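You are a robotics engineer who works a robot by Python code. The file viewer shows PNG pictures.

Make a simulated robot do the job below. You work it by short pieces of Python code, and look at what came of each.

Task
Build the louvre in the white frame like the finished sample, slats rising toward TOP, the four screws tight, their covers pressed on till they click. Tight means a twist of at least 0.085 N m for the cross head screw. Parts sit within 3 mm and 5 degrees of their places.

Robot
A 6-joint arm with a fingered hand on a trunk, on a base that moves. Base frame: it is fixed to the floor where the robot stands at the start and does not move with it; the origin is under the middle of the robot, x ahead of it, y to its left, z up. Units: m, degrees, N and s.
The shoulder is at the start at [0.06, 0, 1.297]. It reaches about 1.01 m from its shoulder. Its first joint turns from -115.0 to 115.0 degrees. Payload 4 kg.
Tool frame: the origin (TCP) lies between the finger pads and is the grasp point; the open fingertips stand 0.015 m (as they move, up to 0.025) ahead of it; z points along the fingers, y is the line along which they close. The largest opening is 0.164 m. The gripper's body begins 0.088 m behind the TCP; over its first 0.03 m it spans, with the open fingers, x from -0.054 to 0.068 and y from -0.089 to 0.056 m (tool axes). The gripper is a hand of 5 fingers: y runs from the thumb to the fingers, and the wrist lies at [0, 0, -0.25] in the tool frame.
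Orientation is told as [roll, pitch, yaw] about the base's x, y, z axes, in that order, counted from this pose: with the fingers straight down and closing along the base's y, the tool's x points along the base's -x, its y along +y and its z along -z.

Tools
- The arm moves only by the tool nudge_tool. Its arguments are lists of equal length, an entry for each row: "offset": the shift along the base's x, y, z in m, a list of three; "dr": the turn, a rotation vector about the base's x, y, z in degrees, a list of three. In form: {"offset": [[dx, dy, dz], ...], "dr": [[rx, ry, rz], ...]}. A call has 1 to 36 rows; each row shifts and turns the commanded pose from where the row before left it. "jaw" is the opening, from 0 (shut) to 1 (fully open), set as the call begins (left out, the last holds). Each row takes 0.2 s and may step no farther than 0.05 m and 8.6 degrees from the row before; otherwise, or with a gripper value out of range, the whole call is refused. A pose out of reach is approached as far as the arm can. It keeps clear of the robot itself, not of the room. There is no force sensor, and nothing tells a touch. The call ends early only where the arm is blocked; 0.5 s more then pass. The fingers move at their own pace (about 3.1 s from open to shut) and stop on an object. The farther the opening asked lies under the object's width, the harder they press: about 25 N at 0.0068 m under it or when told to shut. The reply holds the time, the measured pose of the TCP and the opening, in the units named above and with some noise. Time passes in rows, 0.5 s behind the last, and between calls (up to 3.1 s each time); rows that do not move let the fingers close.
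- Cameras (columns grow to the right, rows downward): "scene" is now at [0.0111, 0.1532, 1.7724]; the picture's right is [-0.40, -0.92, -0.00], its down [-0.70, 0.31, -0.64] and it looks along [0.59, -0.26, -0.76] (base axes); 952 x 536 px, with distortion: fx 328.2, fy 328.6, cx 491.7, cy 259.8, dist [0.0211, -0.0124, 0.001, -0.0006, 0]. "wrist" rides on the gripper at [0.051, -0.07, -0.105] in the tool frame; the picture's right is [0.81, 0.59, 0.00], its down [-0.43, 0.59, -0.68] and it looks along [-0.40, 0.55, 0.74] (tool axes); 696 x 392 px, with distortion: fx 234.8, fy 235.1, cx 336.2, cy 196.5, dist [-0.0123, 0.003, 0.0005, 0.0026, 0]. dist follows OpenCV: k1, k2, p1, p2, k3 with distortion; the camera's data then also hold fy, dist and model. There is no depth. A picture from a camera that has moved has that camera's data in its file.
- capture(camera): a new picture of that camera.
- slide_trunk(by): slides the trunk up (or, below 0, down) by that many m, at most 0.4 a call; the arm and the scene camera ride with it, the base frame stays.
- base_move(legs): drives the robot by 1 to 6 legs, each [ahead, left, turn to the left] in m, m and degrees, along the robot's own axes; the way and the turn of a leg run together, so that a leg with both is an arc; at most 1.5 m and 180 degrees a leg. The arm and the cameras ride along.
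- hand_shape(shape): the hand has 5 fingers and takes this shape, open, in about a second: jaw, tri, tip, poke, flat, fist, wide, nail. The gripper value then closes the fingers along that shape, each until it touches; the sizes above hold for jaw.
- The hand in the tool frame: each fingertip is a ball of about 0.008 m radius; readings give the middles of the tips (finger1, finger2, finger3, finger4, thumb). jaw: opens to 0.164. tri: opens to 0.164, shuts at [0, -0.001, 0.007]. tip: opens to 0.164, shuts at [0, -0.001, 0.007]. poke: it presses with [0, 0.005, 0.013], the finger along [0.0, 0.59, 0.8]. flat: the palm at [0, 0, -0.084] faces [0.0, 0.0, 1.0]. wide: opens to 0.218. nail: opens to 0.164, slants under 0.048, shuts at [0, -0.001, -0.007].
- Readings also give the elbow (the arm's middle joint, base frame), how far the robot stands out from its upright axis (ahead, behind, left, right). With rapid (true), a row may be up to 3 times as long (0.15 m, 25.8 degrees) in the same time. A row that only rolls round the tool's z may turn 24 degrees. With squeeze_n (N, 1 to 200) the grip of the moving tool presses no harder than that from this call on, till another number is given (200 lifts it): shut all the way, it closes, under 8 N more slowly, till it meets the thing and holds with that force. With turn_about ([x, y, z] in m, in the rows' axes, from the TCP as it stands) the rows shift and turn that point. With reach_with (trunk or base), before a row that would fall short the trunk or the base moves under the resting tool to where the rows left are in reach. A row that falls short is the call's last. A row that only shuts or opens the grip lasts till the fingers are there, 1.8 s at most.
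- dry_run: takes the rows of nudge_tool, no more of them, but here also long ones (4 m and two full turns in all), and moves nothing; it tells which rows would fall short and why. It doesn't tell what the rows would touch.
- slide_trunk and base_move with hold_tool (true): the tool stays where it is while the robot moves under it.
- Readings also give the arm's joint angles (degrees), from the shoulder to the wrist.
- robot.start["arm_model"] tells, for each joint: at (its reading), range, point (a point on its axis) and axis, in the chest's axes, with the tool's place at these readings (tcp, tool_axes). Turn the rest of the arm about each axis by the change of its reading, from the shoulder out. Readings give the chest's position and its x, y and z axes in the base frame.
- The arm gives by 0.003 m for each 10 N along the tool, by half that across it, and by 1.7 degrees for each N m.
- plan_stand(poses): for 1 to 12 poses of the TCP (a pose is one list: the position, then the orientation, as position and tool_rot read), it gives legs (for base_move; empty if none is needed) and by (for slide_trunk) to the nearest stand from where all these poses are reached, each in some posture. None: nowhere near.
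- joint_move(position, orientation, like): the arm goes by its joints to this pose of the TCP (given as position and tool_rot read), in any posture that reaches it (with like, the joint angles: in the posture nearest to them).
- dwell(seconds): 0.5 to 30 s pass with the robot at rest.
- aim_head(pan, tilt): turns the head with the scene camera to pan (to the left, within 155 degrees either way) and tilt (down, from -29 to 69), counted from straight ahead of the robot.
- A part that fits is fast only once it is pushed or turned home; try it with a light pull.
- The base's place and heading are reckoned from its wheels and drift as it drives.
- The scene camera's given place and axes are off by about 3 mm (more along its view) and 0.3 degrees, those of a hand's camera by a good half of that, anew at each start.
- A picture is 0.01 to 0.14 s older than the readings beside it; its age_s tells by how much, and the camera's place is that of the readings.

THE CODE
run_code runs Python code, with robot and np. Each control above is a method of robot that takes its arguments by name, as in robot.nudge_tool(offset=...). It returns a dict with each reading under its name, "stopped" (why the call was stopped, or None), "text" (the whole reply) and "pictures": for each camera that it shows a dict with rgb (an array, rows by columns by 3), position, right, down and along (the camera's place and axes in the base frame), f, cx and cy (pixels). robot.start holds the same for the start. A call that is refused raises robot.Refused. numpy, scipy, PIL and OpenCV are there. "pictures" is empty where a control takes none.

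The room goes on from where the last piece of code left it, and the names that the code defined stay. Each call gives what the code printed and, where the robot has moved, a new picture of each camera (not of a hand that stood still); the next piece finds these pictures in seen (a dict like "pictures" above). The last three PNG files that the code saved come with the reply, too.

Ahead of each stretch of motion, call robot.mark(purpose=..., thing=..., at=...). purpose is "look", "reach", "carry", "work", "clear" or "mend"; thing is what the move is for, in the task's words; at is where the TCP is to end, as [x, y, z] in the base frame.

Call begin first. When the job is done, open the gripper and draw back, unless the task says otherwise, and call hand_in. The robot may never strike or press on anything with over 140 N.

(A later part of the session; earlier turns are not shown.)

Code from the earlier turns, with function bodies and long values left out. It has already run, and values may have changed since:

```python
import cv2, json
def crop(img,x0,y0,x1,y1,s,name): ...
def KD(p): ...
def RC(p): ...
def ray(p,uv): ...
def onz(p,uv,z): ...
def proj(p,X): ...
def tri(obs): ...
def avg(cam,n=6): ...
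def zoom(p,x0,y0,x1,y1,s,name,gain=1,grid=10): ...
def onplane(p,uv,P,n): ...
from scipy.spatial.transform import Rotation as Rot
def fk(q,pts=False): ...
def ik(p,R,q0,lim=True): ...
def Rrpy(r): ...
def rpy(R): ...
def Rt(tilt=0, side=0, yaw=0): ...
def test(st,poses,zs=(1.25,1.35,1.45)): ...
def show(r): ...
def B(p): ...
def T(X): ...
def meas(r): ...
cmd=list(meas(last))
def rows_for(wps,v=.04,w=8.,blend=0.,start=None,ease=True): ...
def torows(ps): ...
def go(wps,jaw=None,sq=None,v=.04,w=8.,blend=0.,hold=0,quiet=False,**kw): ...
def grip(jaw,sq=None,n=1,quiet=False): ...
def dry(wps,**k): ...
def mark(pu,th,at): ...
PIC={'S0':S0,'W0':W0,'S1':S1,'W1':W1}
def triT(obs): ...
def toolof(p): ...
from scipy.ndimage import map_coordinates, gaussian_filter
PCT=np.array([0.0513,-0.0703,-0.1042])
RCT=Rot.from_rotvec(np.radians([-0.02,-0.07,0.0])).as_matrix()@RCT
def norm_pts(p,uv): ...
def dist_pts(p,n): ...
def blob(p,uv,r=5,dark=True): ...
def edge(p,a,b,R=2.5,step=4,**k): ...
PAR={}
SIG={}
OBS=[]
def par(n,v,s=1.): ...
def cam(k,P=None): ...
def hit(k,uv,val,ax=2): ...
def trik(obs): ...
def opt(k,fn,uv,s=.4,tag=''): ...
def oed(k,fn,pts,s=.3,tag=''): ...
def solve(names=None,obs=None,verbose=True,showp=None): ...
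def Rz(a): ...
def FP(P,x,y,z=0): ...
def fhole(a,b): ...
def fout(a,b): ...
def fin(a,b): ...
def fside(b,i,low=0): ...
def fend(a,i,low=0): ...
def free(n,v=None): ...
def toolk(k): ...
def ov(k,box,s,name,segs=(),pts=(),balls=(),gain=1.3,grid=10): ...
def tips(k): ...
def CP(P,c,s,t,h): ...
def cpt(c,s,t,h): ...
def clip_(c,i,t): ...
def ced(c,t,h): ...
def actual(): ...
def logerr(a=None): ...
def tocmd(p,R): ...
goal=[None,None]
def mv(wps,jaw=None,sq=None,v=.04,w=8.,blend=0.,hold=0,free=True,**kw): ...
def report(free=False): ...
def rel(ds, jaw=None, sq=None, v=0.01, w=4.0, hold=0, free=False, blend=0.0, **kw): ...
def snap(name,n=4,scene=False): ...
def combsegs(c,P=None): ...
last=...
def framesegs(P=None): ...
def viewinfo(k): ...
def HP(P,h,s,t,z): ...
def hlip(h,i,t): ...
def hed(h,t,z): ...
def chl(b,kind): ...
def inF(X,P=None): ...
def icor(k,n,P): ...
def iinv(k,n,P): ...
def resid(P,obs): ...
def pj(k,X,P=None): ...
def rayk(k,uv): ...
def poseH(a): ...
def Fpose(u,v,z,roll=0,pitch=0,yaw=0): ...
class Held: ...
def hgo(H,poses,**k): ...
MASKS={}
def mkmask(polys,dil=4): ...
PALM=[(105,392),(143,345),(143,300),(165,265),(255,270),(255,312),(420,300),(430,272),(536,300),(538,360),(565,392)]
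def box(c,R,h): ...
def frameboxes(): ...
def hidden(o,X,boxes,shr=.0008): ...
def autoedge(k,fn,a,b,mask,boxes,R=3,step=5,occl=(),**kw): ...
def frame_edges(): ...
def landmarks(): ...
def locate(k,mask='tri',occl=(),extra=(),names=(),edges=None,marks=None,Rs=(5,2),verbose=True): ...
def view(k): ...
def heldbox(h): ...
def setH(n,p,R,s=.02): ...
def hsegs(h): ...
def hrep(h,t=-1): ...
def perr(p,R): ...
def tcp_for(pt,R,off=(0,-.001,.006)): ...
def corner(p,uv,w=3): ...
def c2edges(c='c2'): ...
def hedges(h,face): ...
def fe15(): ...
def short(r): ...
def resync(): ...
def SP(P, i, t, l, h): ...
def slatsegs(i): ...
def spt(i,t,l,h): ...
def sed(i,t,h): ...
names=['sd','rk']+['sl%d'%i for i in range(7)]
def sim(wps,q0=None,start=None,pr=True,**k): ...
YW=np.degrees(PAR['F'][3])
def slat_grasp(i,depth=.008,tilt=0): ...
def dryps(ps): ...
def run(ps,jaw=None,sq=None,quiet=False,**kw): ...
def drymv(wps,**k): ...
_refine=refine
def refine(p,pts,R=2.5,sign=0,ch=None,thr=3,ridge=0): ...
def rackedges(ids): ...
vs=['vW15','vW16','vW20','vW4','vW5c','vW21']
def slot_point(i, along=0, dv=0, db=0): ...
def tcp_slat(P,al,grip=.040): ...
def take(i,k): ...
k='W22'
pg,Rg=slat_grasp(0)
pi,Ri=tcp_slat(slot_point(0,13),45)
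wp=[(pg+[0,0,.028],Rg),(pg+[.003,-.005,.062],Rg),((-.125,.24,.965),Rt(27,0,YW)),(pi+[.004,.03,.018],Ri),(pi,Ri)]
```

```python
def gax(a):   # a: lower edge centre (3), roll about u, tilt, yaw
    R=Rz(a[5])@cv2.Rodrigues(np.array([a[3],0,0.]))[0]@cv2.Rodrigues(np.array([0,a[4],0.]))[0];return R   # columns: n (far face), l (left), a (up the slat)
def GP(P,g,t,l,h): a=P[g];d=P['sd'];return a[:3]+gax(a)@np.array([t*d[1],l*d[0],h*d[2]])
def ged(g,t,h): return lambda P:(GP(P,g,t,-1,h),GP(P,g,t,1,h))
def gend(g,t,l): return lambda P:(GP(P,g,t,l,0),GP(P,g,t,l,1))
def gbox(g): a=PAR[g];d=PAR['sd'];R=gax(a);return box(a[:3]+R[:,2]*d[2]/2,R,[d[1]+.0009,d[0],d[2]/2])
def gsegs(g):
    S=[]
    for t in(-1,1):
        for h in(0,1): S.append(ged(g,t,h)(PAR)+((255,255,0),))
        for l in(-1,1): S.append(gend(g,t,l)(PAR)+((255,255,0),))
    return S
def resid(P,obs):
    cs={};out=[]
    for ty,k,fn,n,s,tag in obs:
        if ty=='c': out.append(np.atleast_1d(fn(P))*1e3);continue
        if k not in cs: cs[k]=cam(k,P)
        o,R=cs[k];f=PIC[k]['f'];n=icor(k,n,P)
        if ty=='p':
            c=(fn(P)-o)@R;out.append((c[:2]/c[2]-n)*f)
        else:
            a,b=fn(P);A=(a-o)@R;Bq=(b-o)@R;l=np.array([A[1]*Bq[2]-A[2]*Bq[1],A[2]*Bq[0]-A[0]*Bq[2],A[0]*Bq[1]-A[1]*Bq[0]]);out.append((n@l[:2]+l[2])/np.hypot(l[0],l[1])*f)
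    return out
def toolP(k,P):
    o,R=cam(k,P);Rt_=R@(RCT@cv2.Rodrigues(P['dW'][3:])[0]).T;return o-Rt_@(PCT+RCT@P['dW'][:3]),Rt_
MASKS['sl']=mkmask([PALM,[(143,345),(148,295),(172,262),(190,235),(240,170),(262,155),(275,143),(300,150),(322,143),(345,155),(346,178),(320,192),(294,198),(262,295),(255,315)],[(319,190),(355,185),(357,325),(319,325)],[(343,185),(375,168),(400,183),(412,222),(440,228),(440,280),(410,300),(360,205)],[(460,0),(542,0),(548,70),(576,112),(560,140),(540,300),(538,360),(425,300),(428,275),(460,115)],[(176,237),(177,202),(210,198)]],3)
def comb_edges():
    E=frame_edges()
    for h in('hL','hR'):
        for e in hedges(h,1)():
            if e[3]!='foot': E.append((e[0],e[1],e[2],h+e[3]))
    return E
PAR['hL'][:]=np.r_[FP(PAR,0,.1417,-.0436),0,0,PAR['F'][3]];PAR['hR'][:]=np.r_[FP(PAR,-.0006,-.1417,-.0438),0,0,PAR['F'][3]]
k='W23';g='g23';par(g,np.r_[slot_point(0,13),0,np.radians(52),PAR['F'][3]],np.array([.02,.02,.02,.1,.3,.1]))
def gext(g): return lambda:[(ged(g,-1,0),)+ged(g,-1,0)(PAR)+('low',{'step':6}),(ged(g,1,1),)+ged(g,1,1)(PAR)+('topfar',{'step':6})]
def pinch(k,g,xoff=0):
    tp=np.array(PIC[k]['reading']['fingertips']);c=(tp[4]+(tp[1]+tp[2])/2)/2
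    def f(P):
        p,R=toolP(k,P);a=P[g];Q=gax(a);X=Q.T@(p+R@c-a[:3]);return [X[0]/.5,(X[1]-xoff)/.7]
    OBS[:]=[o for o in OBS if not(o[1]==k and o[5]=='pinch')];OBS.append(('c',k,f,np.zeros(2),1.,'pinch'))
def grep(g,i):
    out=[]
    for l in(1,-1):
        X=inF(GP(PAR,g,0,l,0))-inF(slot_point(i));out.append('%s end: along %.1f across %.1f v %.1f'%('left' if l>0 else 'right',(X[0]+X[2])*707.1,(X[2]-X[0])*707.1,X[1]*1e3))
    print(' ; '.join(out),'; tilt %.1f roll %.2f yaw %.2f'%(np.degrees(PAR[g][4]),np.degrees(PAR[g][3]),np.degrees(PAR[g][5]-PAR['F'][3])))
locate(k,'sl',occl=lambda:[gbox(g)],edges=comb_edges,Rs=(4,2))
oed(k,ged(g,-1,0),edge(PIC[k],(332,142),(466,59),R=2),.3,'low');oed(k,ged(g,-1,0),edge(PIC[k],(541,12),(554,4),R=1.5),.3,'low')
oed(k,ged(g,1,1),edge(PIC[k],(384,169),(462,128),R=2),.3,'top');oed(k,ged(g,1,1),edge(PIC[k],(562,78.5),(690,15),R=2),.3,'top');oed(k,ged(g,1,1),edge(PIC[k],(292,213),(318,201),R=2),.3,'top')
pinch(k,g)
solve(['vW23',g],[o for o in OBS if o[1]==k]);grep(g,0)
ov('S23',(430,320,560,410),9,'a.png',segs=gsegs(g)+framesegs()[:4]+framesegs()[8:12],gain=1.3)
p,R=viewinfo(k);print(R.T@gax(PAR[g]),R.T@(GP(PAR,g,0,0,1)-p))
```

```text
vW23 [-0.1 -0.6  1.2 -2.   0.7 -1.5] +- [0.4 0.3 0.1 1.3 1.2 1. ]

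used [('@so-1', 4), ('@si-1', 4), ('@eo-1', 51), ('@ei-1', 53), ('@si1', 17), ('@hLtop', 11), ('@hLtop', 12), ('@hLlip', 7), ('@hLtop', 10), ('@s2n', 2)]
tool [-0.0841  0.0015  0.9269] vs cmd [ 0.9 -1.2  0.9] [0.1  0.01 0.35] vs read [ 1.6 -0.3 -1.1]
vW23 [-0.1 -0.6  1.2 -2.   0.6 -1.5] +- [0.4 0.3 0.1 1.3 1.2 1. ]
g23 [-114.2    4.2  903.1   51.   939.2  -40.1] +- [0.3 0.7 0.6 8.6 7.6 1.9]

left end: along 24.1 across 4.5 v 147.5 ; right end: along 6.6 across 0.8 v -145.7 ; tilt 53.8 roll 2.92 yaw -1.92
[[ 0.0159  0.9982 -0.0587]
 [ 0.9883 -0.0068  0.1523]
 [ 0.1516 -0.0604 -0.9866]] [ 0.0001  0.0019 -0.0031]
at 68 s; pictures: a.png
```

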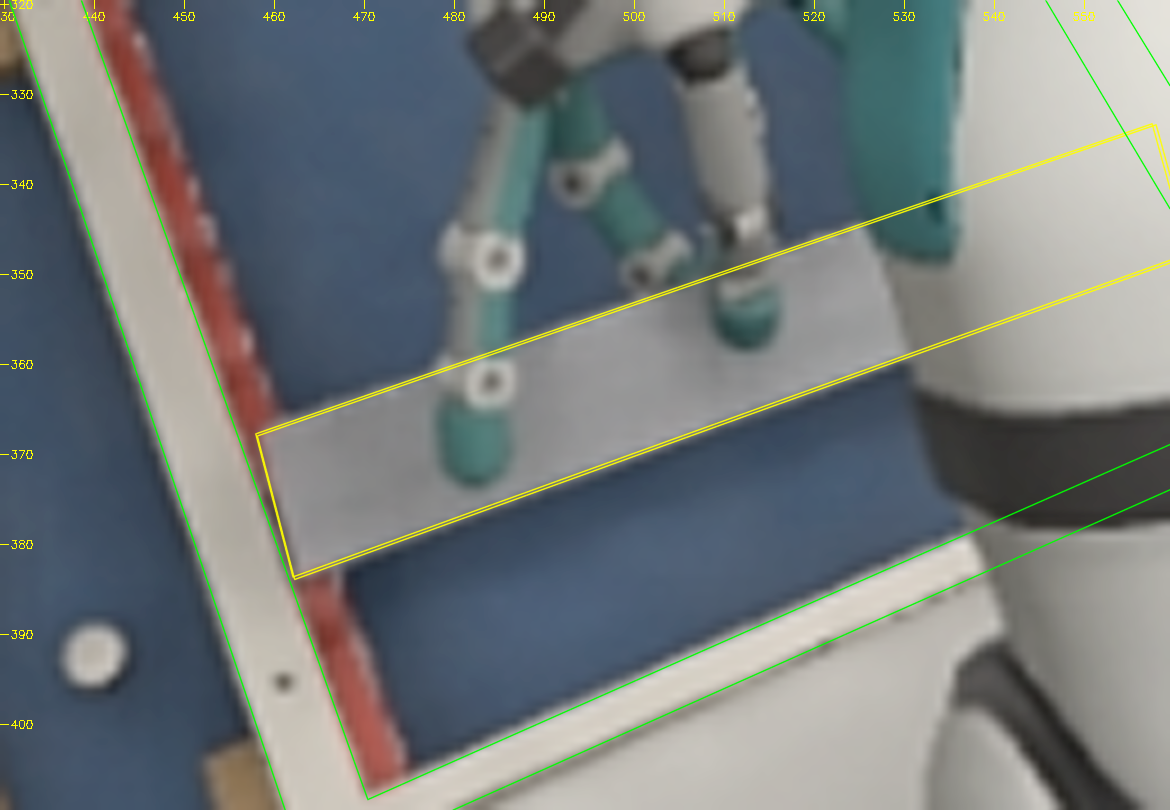

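```python
zoom(PIC['W22'],590,0,696,170,8,'a.png',gain=1.3)
zoom(PIC['W23'],620,5,680,55,16,'b.png',gain=.8,grid=5)
k='W22'
ov(k,(560,0,696,290),4,'c.png',segs=sum([slatsegs(i) for i in range(7)],[]),gain=1.4)
```

```text
at 68 s; pictures: a.png, b.png, c.png
```

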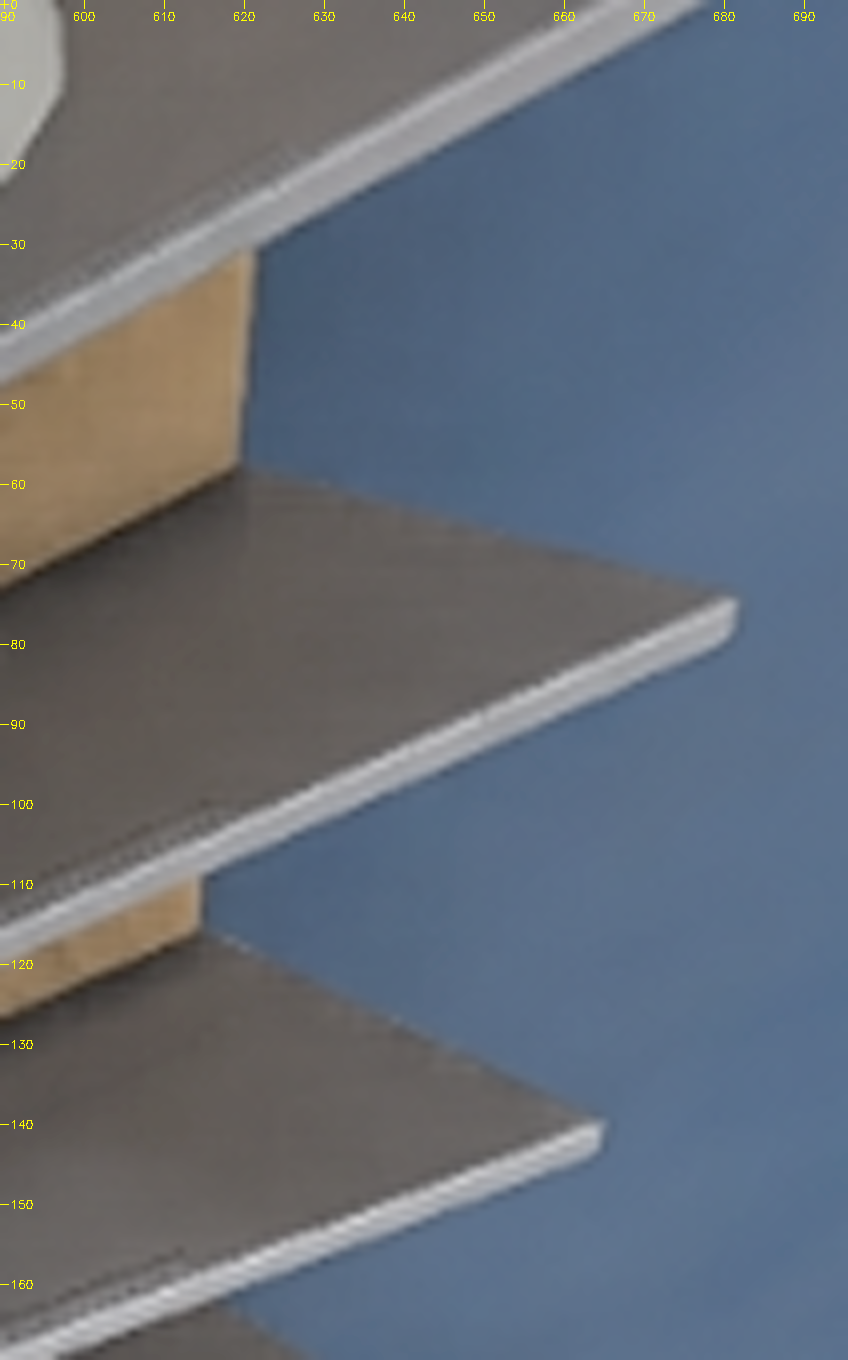

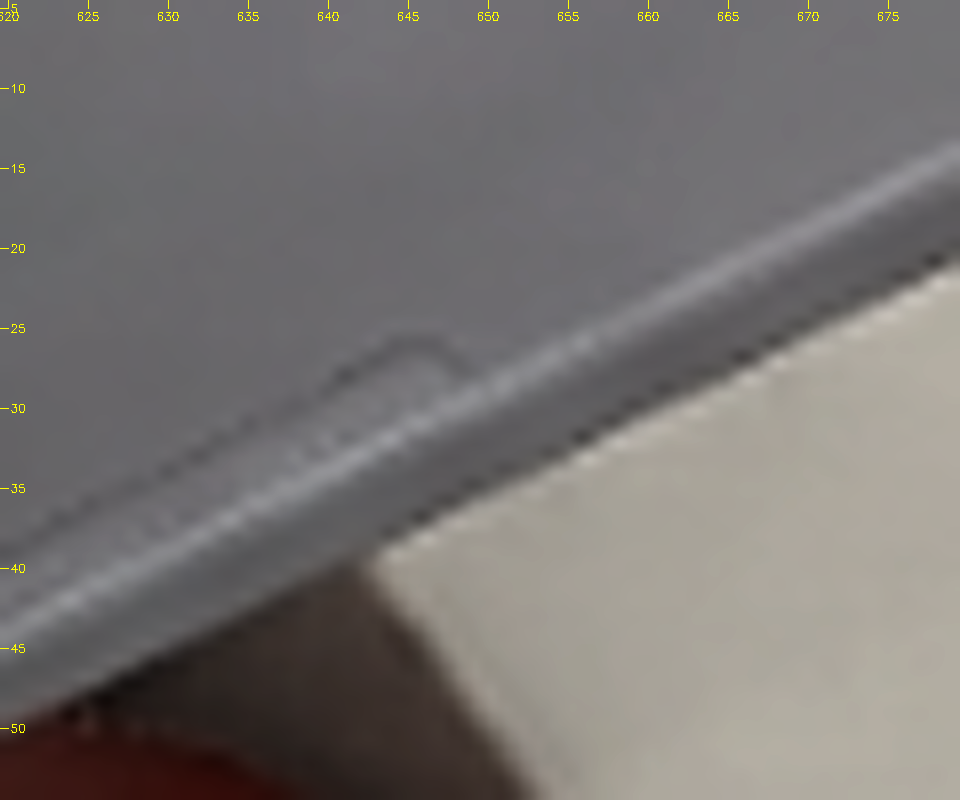

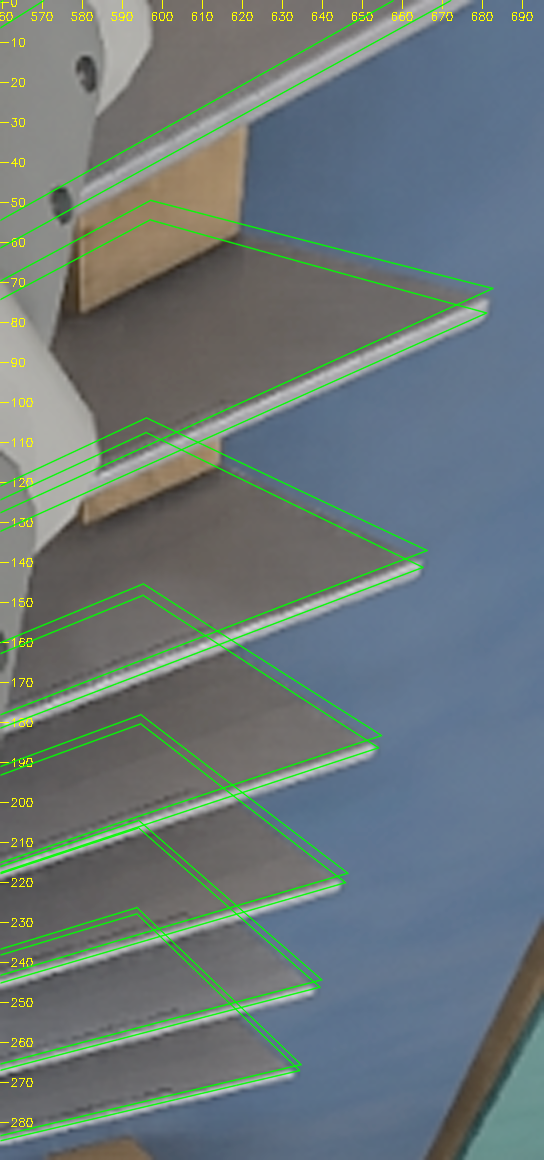

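```python
k='W22'
for i,uv in [(1,(681.3,76.5)),(2,(664.7,141.5)),(3,(653.5,186.8)),(4,(644.8,220.4)),(5,(638.2,246.6)),(6,(633,267.6))]: opt(k,spt(i,0,1,0),uv,.4,'end')
solve(['vW22'],[o for o in OBS if o[1]==k],verbose=False)
MASKS['sl22']=MASKS['sl']|MASKS['tri20']
locate(k,'sl22',occl=[heldbox('hR')],extra=rackedges(range(1,7)),marks=[],Rs=(3,2))
for i,uv in [(0,(626.7,17.3)),(1,(617.3,100.3)),(2,(613,155.7))]:
    o,d=rayk(k,uv);P0=SP(PAR,i,-1,0,0);n=Rz(PAR['rk'][0])[:,0];X=o+d*((P0-o)@n)/(d@n)-P0;print(i,np.round(X*1e3,1))
k='W23';o,d=rayk(k,(646,25.6));P0=GP(PAR,g,-1,0,1);Q=gax(PAR[g]);print(np.round(Q.T@(o+d*((P0-o)@Q[:,0])/(d@Q[:,0])-P0)*1e3,1))
```

```text
vW22 [ 1.  -1.3  0.5 -2.   0.9 -0. ] +- [0.4 0.3 0.2 1.2 0.6 0.7]

used [('end', 2), ('end', 2), ('end', 2), ('end', 2), ('end', 2), ('end', 2), ('@si-1', 12), ('@eo-1', 20), ('@ei-1', 17), ('@top1', 15), ('@top2', 19), ('@top3', 18), ('@top4', 14), ('@top5', 10), ('@top6', 10)]
tool [-0.1817  0.394   0.8936] vs cmd [-1.2 -0.4 -0. ] [0.13 0.   0.26] vs read [ 0.   0.2 -2.2]
0 [  0.8 128.1  -0.7]
1 [  0.8 128.   -1.4]
2 [  0.8 128.5  -2. ]
[  0.  127.2  -2.1]
at 68 s; pictures: none, as the robot has not moved
```

```python
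def bead(g): return lambda P:GP(P,g,-1,.1282/P['sd'][0],1-.0016/P['sd'][2])
def scene_frame(ks,occl=()):
    view(ks);SIG['v'+ks]=(np.zeros(6),np.r_[[.001]*3,np.radians([.08]*3)])
    OBS[:]=[o for o in OBS if o[1]!=ks]
    for ab in((1,1),(-1,1)):
        uv=pj(ks,fhole(*ab)(PAR))[0];b=np.array(blob(PIC[ks],uv,3))
        if np.linalg.norm(b-uv)<1.2: opt(ks,fhole(*ab),b,.15,'hole')
    d=PAR['Fd']
    for fn,a,b in[(fside(1,1),FP(PAR,-.11,d[1]),FP(PAR,.10,d[1])),(fend(-1,2),FP(PAR,-d[2],.03),FP(PAR,-d[2],.13))]:
        q=autoedge(ks,fn,a,b,None,[],1.5,step=3)
        if len(q)>3: oed(ks,fn,q,.2,'fr')
def scene_slat(ks,g,l0=.0,end=True):
    for fn,a,b in [(ged(g,-1,0),GP(PAR,g,-1,l0,0),GP(PAR,g,-1,.88,0)),(ged(g,-1,1),GP(PAR,g,-1,.2,1),GP(PAR,g,-1,.88,1))]:
        q=autoedge(ks,fn,a,b,None,[],1.5,step=3)
        if len(q)>3: oed(ks,fn,q,.25,'sl')
k='W23';opt(k,bead(g),(646,25.6),.7,'bead')
scene_frame('S23');scene_slat('S23',g)
solve(['vW23','vS23',g],[o for o in OBS if o[1] in('W23','S23')]);grep(g,0)
def gpose(i,along,db=0,dv=0,tilt=45,roll=0,yaw=0):
    a=np.r_[slot_point(i,along,dv,db),np.radians([roll,tilt,YW+yaw])];return a[:3],gax(a)
H=Held(PAR[g][:3].copy(),gax(PAR[g]),k)
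hgo(H,[gpose(0,13,1,0,48),gpose(0,9.5)],v=.004,w=2.5,hold=2)
def measure_slat(name,i,g0,k0,beadxy=None,draw=True):
    k='W'+name;g='g'+name;snap(name,scene=True);view(k)
    p0,R0=viewinfo(k0);c0=PIC[k0]['cmd'];c1=PIC[k]['cmd']
    Q=c1[1]@c0[1].T;Rg_=Q@gax(PAR[g0]);P_=p0+(c1[0]-c0[0])+Q@(PAR[g0][:3]-p0)
    def setg(P_,Rg_):
        e=Rot.from_matrix(Rg_).as_euler('ZXY');par(g,np.r_[P_,e[1],e[2],e[0]],np.array([.02,.02,.02,.1,.3,.1]))
    setg(P_,Rg_)
    locate(k,'sl',occl=lambda:[gbox(g)]+PLACED,edges=comb_edges,Rs=(5,2),verbose=False)
    p1,R1=viewinfo(k);Q=R1@R0.T;setg(p1+Q@(PAR[g0][:3]-p0),Q@gax(PAR[g0]))
    pinch(k,g,XOFF)
    locate(k,'sl',occl=lambda:[gbox(g)]+PLACED,edges=comb_edges,extra=gext(g),names=[g],Rs=(6,3,2),verbose=False)
    scene_frame('S'+name);scene_slat('S'+name,g)
    obs=[o for o in OBS if o[1] in(k,'S'+name)];solve(['v'+k,'vS'+name,g],obs,showp=[g]);grep(g,i)
    print([(o[5],len(o[3])) for o in obs])
    p,R=viewinfo(k);print('tool vs cmd',np.round((p-c1[0])*1e3,1),'in hand',np.round(Rot.from_matrix(R.T@gax(PAR[g])@np.array([[0,1,0],[1,0,0],[0,0,-1.]])).as_rotvec(degrees=True),2),np.round(R.T@(GP(PAR,g,0,0,1)-p)*1e3,1),'tips',np.array(last['fingertips'])[[1,2,4]].ravel())
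    if draw: ov(k,(270,0,696,240),3.2,'a.png',segs=gsegs(g),pts=[bead(g)(PAR)],gain=1.,grid=20)
    return k,g
PLACED=[];p,R=viewinfo('W23');tp=np.array(PIC['W23']['reading']['fingertips']);XOFF=float((gax(PAR[g]).T@(p+R@((tp[4]+(tp[1]+tp[2])/2)/2)-PAR[g][:3]))[1]);print(XOFF)
k,g=measure_slat('24',0,'g23','W23')
```

```text
vW23 [-0.1 -0.6  1.2 -1.9  0.6 -1.5] +- [0.4 0.3 0.1 1.3 1.2 1. ]
vS23 [ 0.1  0.4  0.4 -0.5 -0.3 -0.9] +- [0.8 0.8 0.9 0.9 0.9 1.2]
g23 [-114.4    3.2  902.9   49.6  941.8  -39.8] +- [0.2 0.4 0.5 6.5 4.9 1.5]
W23 pinch 0.6/0.9 | W23 bead [0.4 1.1]
left end: along 23.7 across 4.3 v 146.5 ; right end: along 6.5 across 0.9 v -146.7 ; tilt 54.0 roll 2.84 yaw -1.90
t 69.6 p [-0.0915  0.0059  0.9254] off mm [-1.1  2.  -0.1] deg [ 0.02  0.09 -0.37] w 0.0001 stop None
0.0009926416346627998
g24 [-117.     4.6  896.2   13.4  780.7  -24.3] +- [ 0.2  0.8  0.7 10.7  6.5  1.6]
W24 @hRtop 0.5/0.0
left end: along 11.7 across -0.7 v 148.1 ; right end: along 5.3 across 0.2 v -145.5 ; tilt 44.7 roll 0.77 yaw -1.01
[('pinch', 2), ('@so-1', 5), ('@si-1', 5), ('@eo-1', 49), ('@ei-1', 51), ('@si1', 16), ('@hLtop', 11), ('@hLtop', 12), ('@hLlip', 7), ('@hLtop', 11), ('@hRtop', 4), ('@s2n', 2), ('@low', 28), ('@topfar', 41), ('hole', 2), ('hole', 2), ('fr', 22), ('fr', 12), ('sl', 15), ('sl', 9)]
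tool vs cmd [0.7 0.1 0.4] in hand [ 8.53  4.41 -0.49] [-1.8  1.9 -2.3] tips [ 0.0063  0.0077  0.0074 -0.0052  0.0057  0.0099 -0.0006 -0.0057  0.0067]
at 70 s; pictures: scene, wrist, a.png
```

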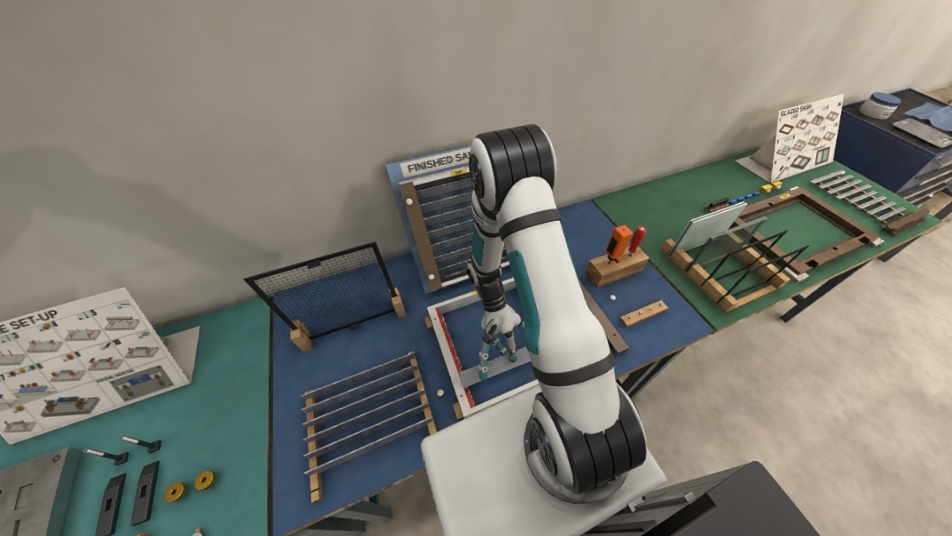

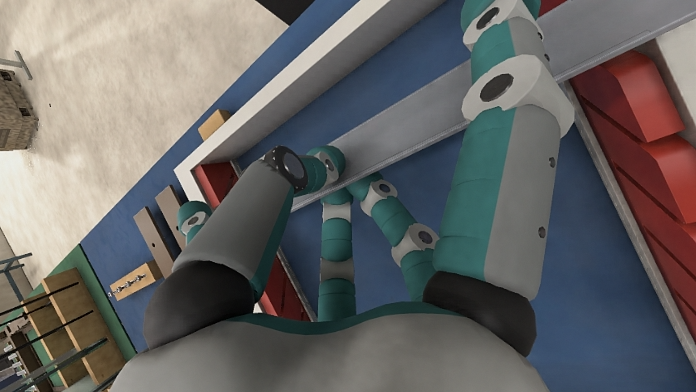

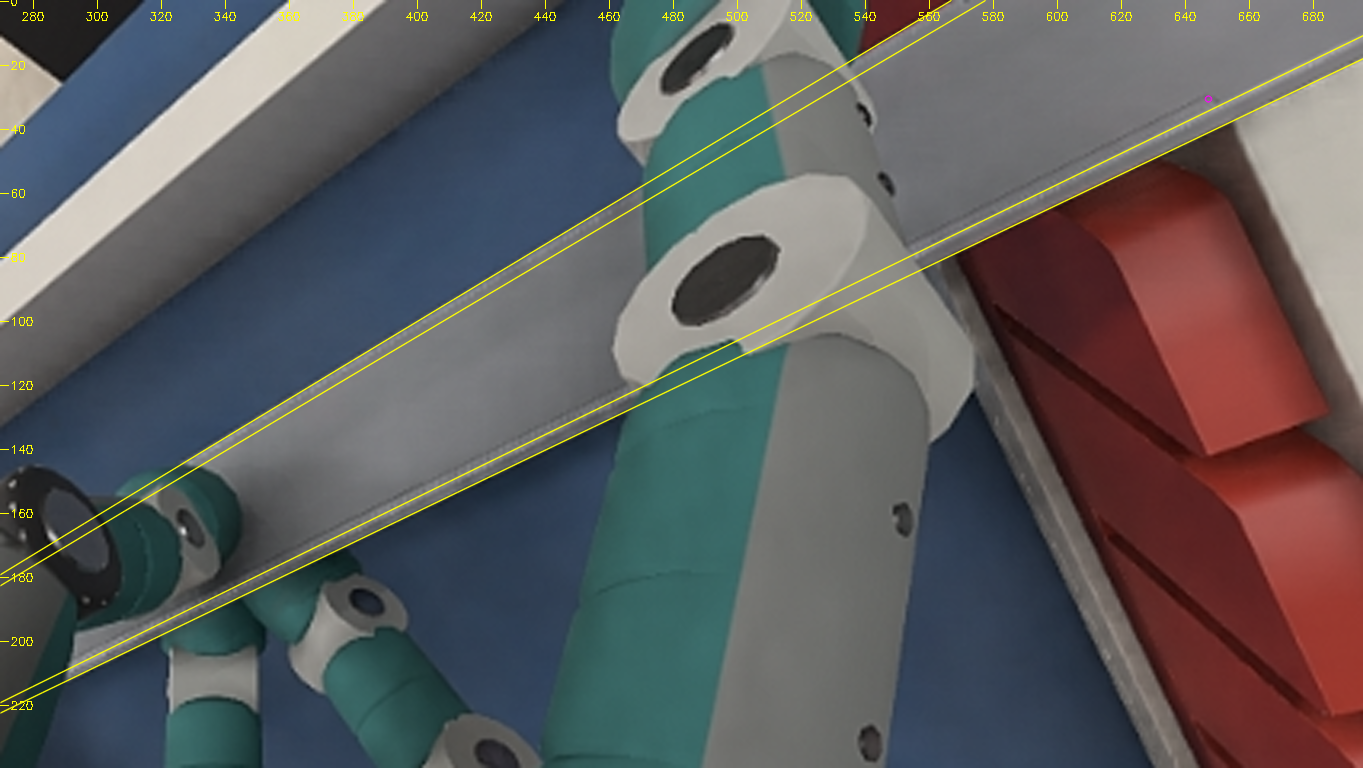

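```python
def gin(i,along,db=0,dv=0,inpl=0,tilt=45):
    p,R=gpose(i,along,db,dv,tilt);return p,R@Rot.from_euler('x',inpl,degrees=True).as_matrix()
H=Held(PAR[g][:3].copy(),gax(PAR[g]),k)
hgo(H,[gin(0,7.5,-.3,0,-.3),gin(0,1,-.7,0,-.4),gin(0,-8,-.5,0,-.6),gin(0,-20,-.2,0,-.8)],v=[.002,.004,.005,.008],w=1.,hold=1)
k,g=measure_slat('25',0,g,k)
zoom(PIC['S25'],430,330,560,420,9,'b.png',gain=1.3)
```

```text
t 71.9 p [-0.1131  0.0046  0.9064] off mm [-2.4 -0.8  1.6] deg [ 0.44 -0.15 -0.11] w 0.0001 stop None
g25 [-137.7    7.7  877.4  109.5  697.1 -104.3] +- [ 0.2  1.2  1.1 11.6  7.7  1.6]
W25 pinch 2.5/2.5
left end: along 2.0 across 2.3 v 149.6 ; right end: along -40.9 across -0.2 v -141.0 ; tilt 39.9 roll 6.28 yaw -5.60
[('pinch', 2), ('@eo-1', 56), ('@ei-1', 60), ('@hLlip', 4), ('@s1n', 2), ('@s2n', 2), ('@low', 37), ('@topfar', 22), ('hole', 2), ('hole', 2), ('fr', 22), ('fr', 12), ('sl', 12)]
tool vs cmd [ 0.  -1.5  1.1] in hand [ 3.36 13.27  0.63] [-2.5 -2.3 -2.8] tips [ 0.0066  0.006   0.0068 -0.0052  0.0057  0.0099  0.0011 -0.0067  0.007 ]
at 72 s; pictures: scene, wrist, a.png, b.png
```

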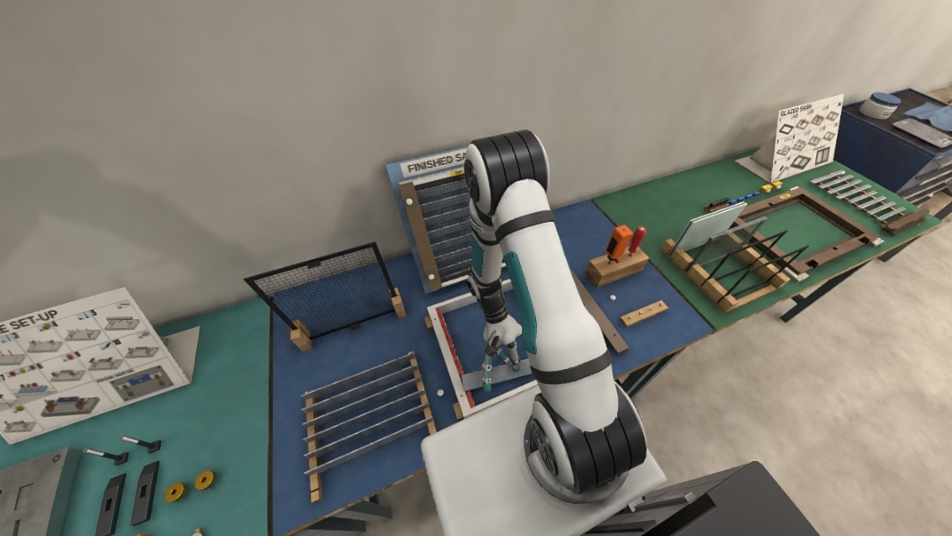

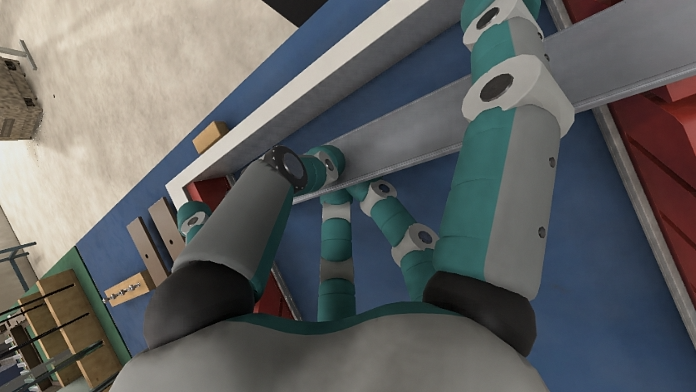

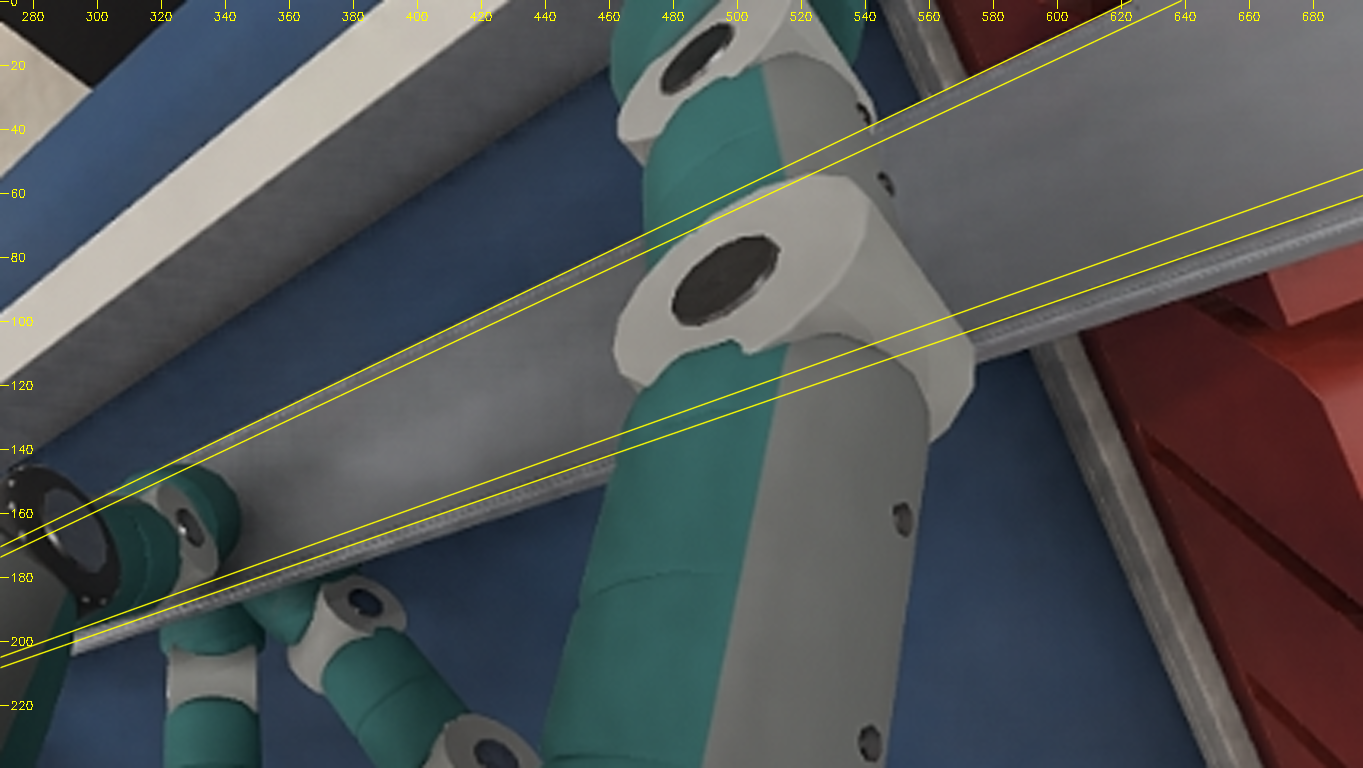

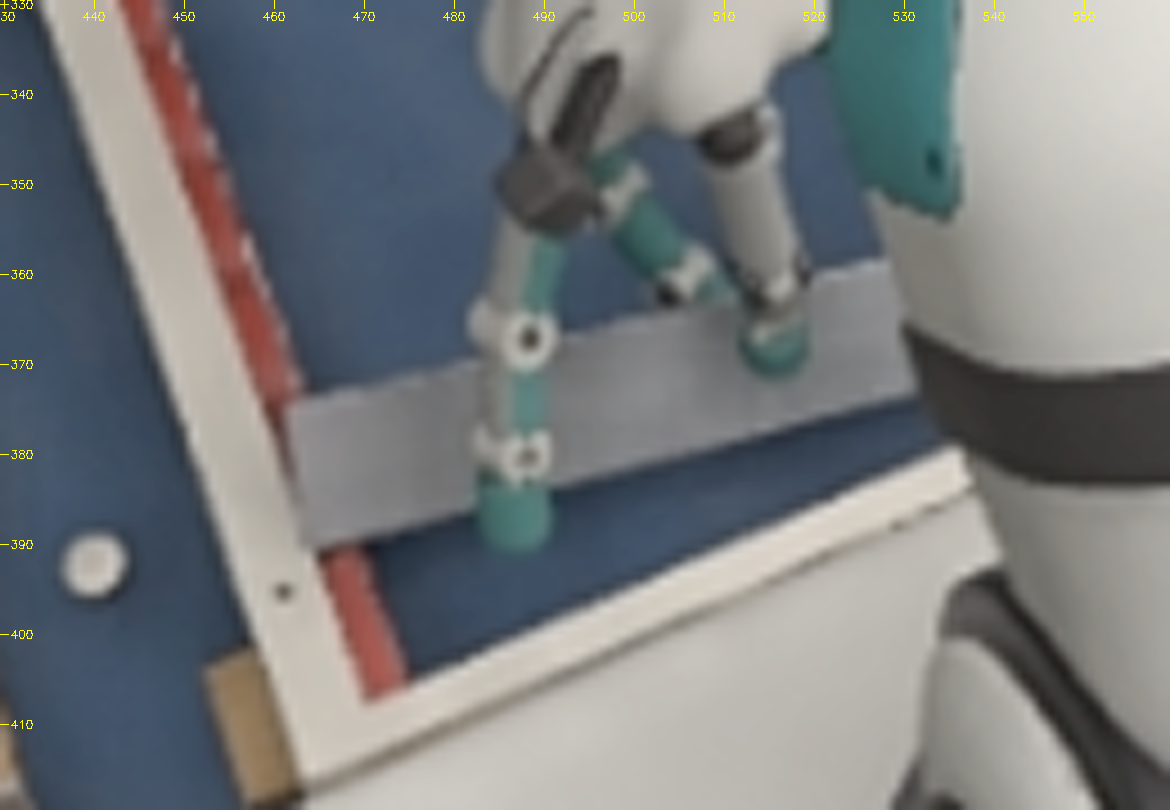

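```python
def refit_slat(name,i,low,top,beadxy=None):
    k='W'+name;g='g'+name
    OBS[:]=[o for o in OBS if not(o[1]==k and o[5] in('@low','@topfar','low','top','bead'))]
    for a,b in low: oed(k,ged(g,-1,0),edge(PIC[k],a,b,R=3),.3,'low')
    for a,b in top: oed(k,ged(g,1,1),edge(PIC[k],a,b,R=3),.3,'top')
    if beadxy: opt(k,bead(g),beadxy,.7,'bead')
    solve([g],[o for o in OBS if o[1]==k],verbose=False)
    locate(k,'sl',occl=lambda:[gbox(g)]+PLACED,edges=comb_edges,names=[g],Rs=(3,2),verbose=False)
    scene_frame('S'+name);scene_slat('S'+name,g)
    solve(['v'+k,'vS'+name,g],[o for o in OBS if o[1] in(k,'S'+name)],showp=[g]);grep(g,i)
    p,R=viewinfo(k);print('in hand',np.round(Rot.from_matrix(R.T@gax(PAR[g])@np.array([[0,1,0],[1,0,0],[0,0,-1.]])).as_rotvec(degrees=True),2),np.round(R.T@(GP(PAR,g,0,0,1)-p)*1e3,1))
refit_slat('25',0,[((340,141),(466,77)),((548,36),(612,4))],[((390,175.5),(458,151)),((578,112),(690,72)),((295,205),(318,197.5))])
ov(k,(270,0,696,240),3.2,'a.png',segs=gsegs(g),pts=[bead(g)(PAR)],gain=1.,grid=20)
ov('S25',(430,330,560,420),9,'b.png',segs=gsegs(g)+framesegs()[:4]+framesegs()[8:12],gain=1.3)
for l in(1,-1): print([np.round(inF(GP(PAR,g,0,l,h))*1e3,1) for h in(0,1)])
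```

```text
g25 [-137.6    9.6  878.   138.7  795.4 -109.9] +- [0.2 0.7 0.6 7.8 7.2 1. ]

left end: along 6.1 across 5.2 v 150.8 ; right end: along -43.8 across -2.3 v -138.6 ; tilt 45.6 roll 7.94 yaw -5.92
in hand [ 8.82 14.82 -0.89] [-2.9  1.4 -2.6]
[array([-111.7,  150.8,    3.3]), array([-82.5, 143.7,  32.2])]
[array([-141.7, -138.6,  -37.3]), array([-112.4, -145.6,   -8.4])]
at 72 s; pictures: a.png, b.png
```

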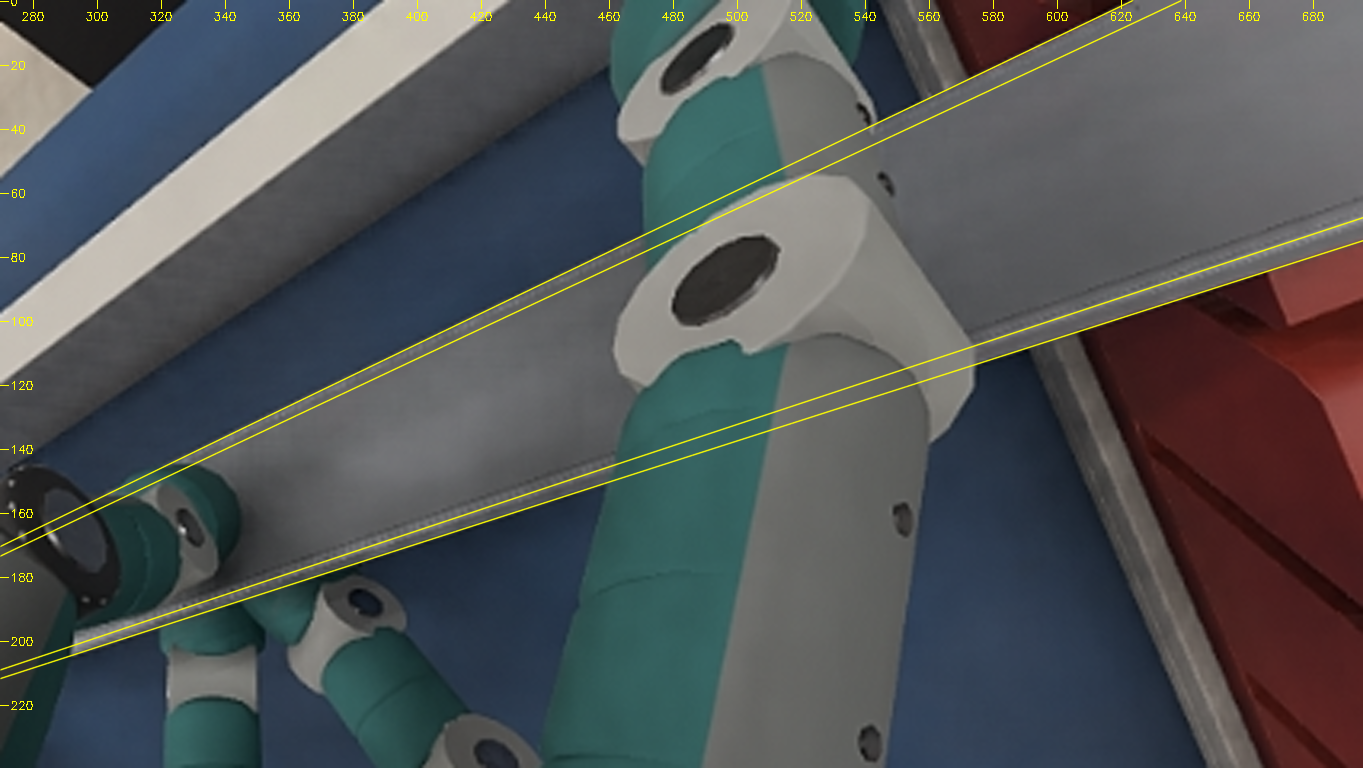

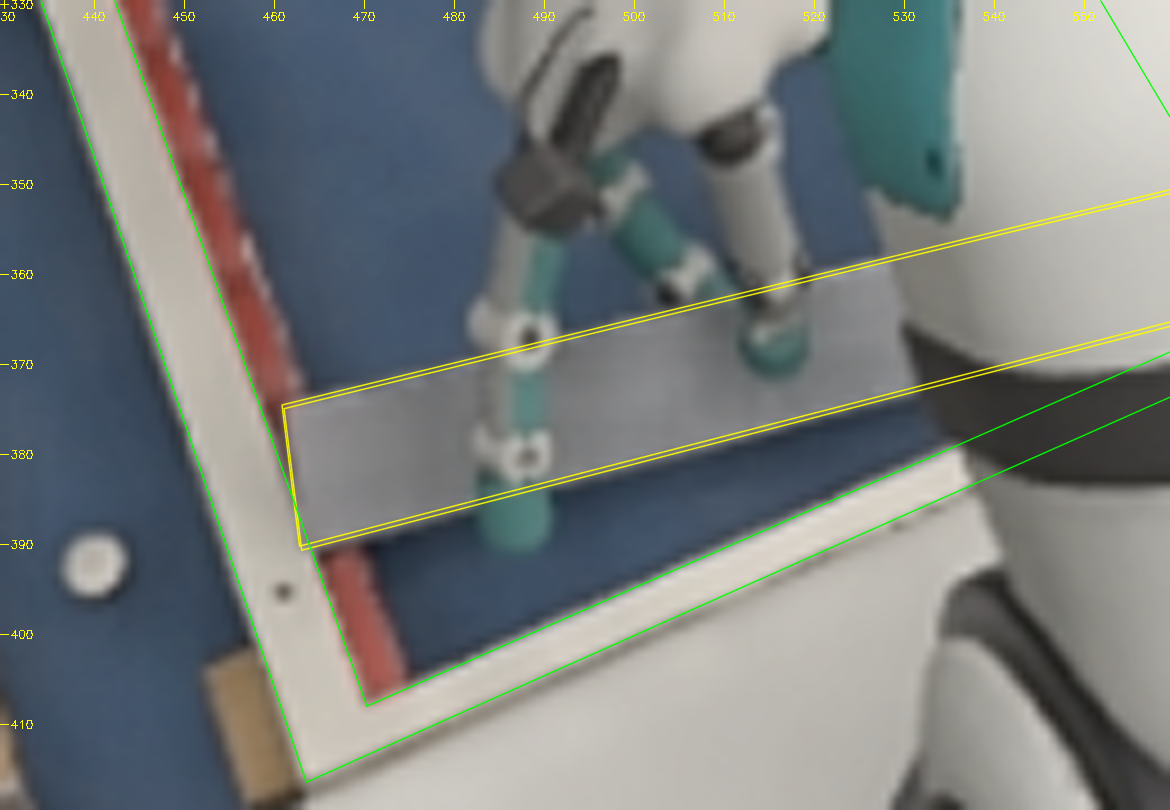

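```python
def gl(i,al,db,vl,th,tilt=45,yaw=0):
    p,R=gpose(i,al,db,vl,tilt,0,yaw);R=R@Rot.from_euler('x',th,degrees=True).as_matrix();return p-R[:,1]*PAR['sd'][0],R
def gstate(g,i):
    o=[]
    for l in(1,-1):
        X=inF(GP(PAR,g,0,l,0))-inF(slot_point(i));o.append([(X[0]+X[2])*707.1,(X[2]-X[0])*707.1,X[1]*1e3])
    return np.array(o)
mark('mend','slat 1',goal[0]+[.015,-.005,.015])
H=Held(PAR[g][:3].copy(),gax(PAR[g]),k)
hgo(H,[gl(0,9,3,149.5,8),gl(0,10,.5,147,5),gl(0,9,0,146.3,2)],v=.005,w=1.5,hold=1)
k,g=measure_slat('26',0,g,k)
zoom(PIC['S26'],430,330,560,420,9,'b.png',gain=1.3)
```

```text
t 74.8 p [-0.0935  0.0031  0.9197] off mm [ 0.5 -0.3 -1.2] deg [-0.48  0.3  -0.09] w 0.0001 stop None
g26 [-119.5    3.9  890.9   14.3  784.5  -30.7] +- [ 0.2  1.   0.8 10.5  9.6  1.9]

left end: along 7.1 across -3.3 v 147.4 ; right end: along -0.9 across -1.2 v -146.2 ; tilt 45.0 roll 0.82 yaw -1.38
[('pinch', 2), ('@so-1', 9), ('@si-1', 9), ('@eo-1', 43), ('@ei-1', 47), ('@hRtop', 5), ('@hRtop', 4), ('@h-1-1', 2), ('@low', 36), ('@topfar', 30), ('hole', 2), ('hole', 2), ('fr', 22), ('fr', 12), ('sl', 12), ('sl', 8)]
tool vs cmd [ 1.5  1.  -0.3] in hand [ 8.52 14.68 -0.74] [-2.7  1.5 -1.9] tips [ 0.0066  0.006   0.0068 -0.0054  0.0053  0.0101  0.0011 -0.0067  0.007 ]
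at 75 s; pictures: scene, wrist, a.png, b.png
```

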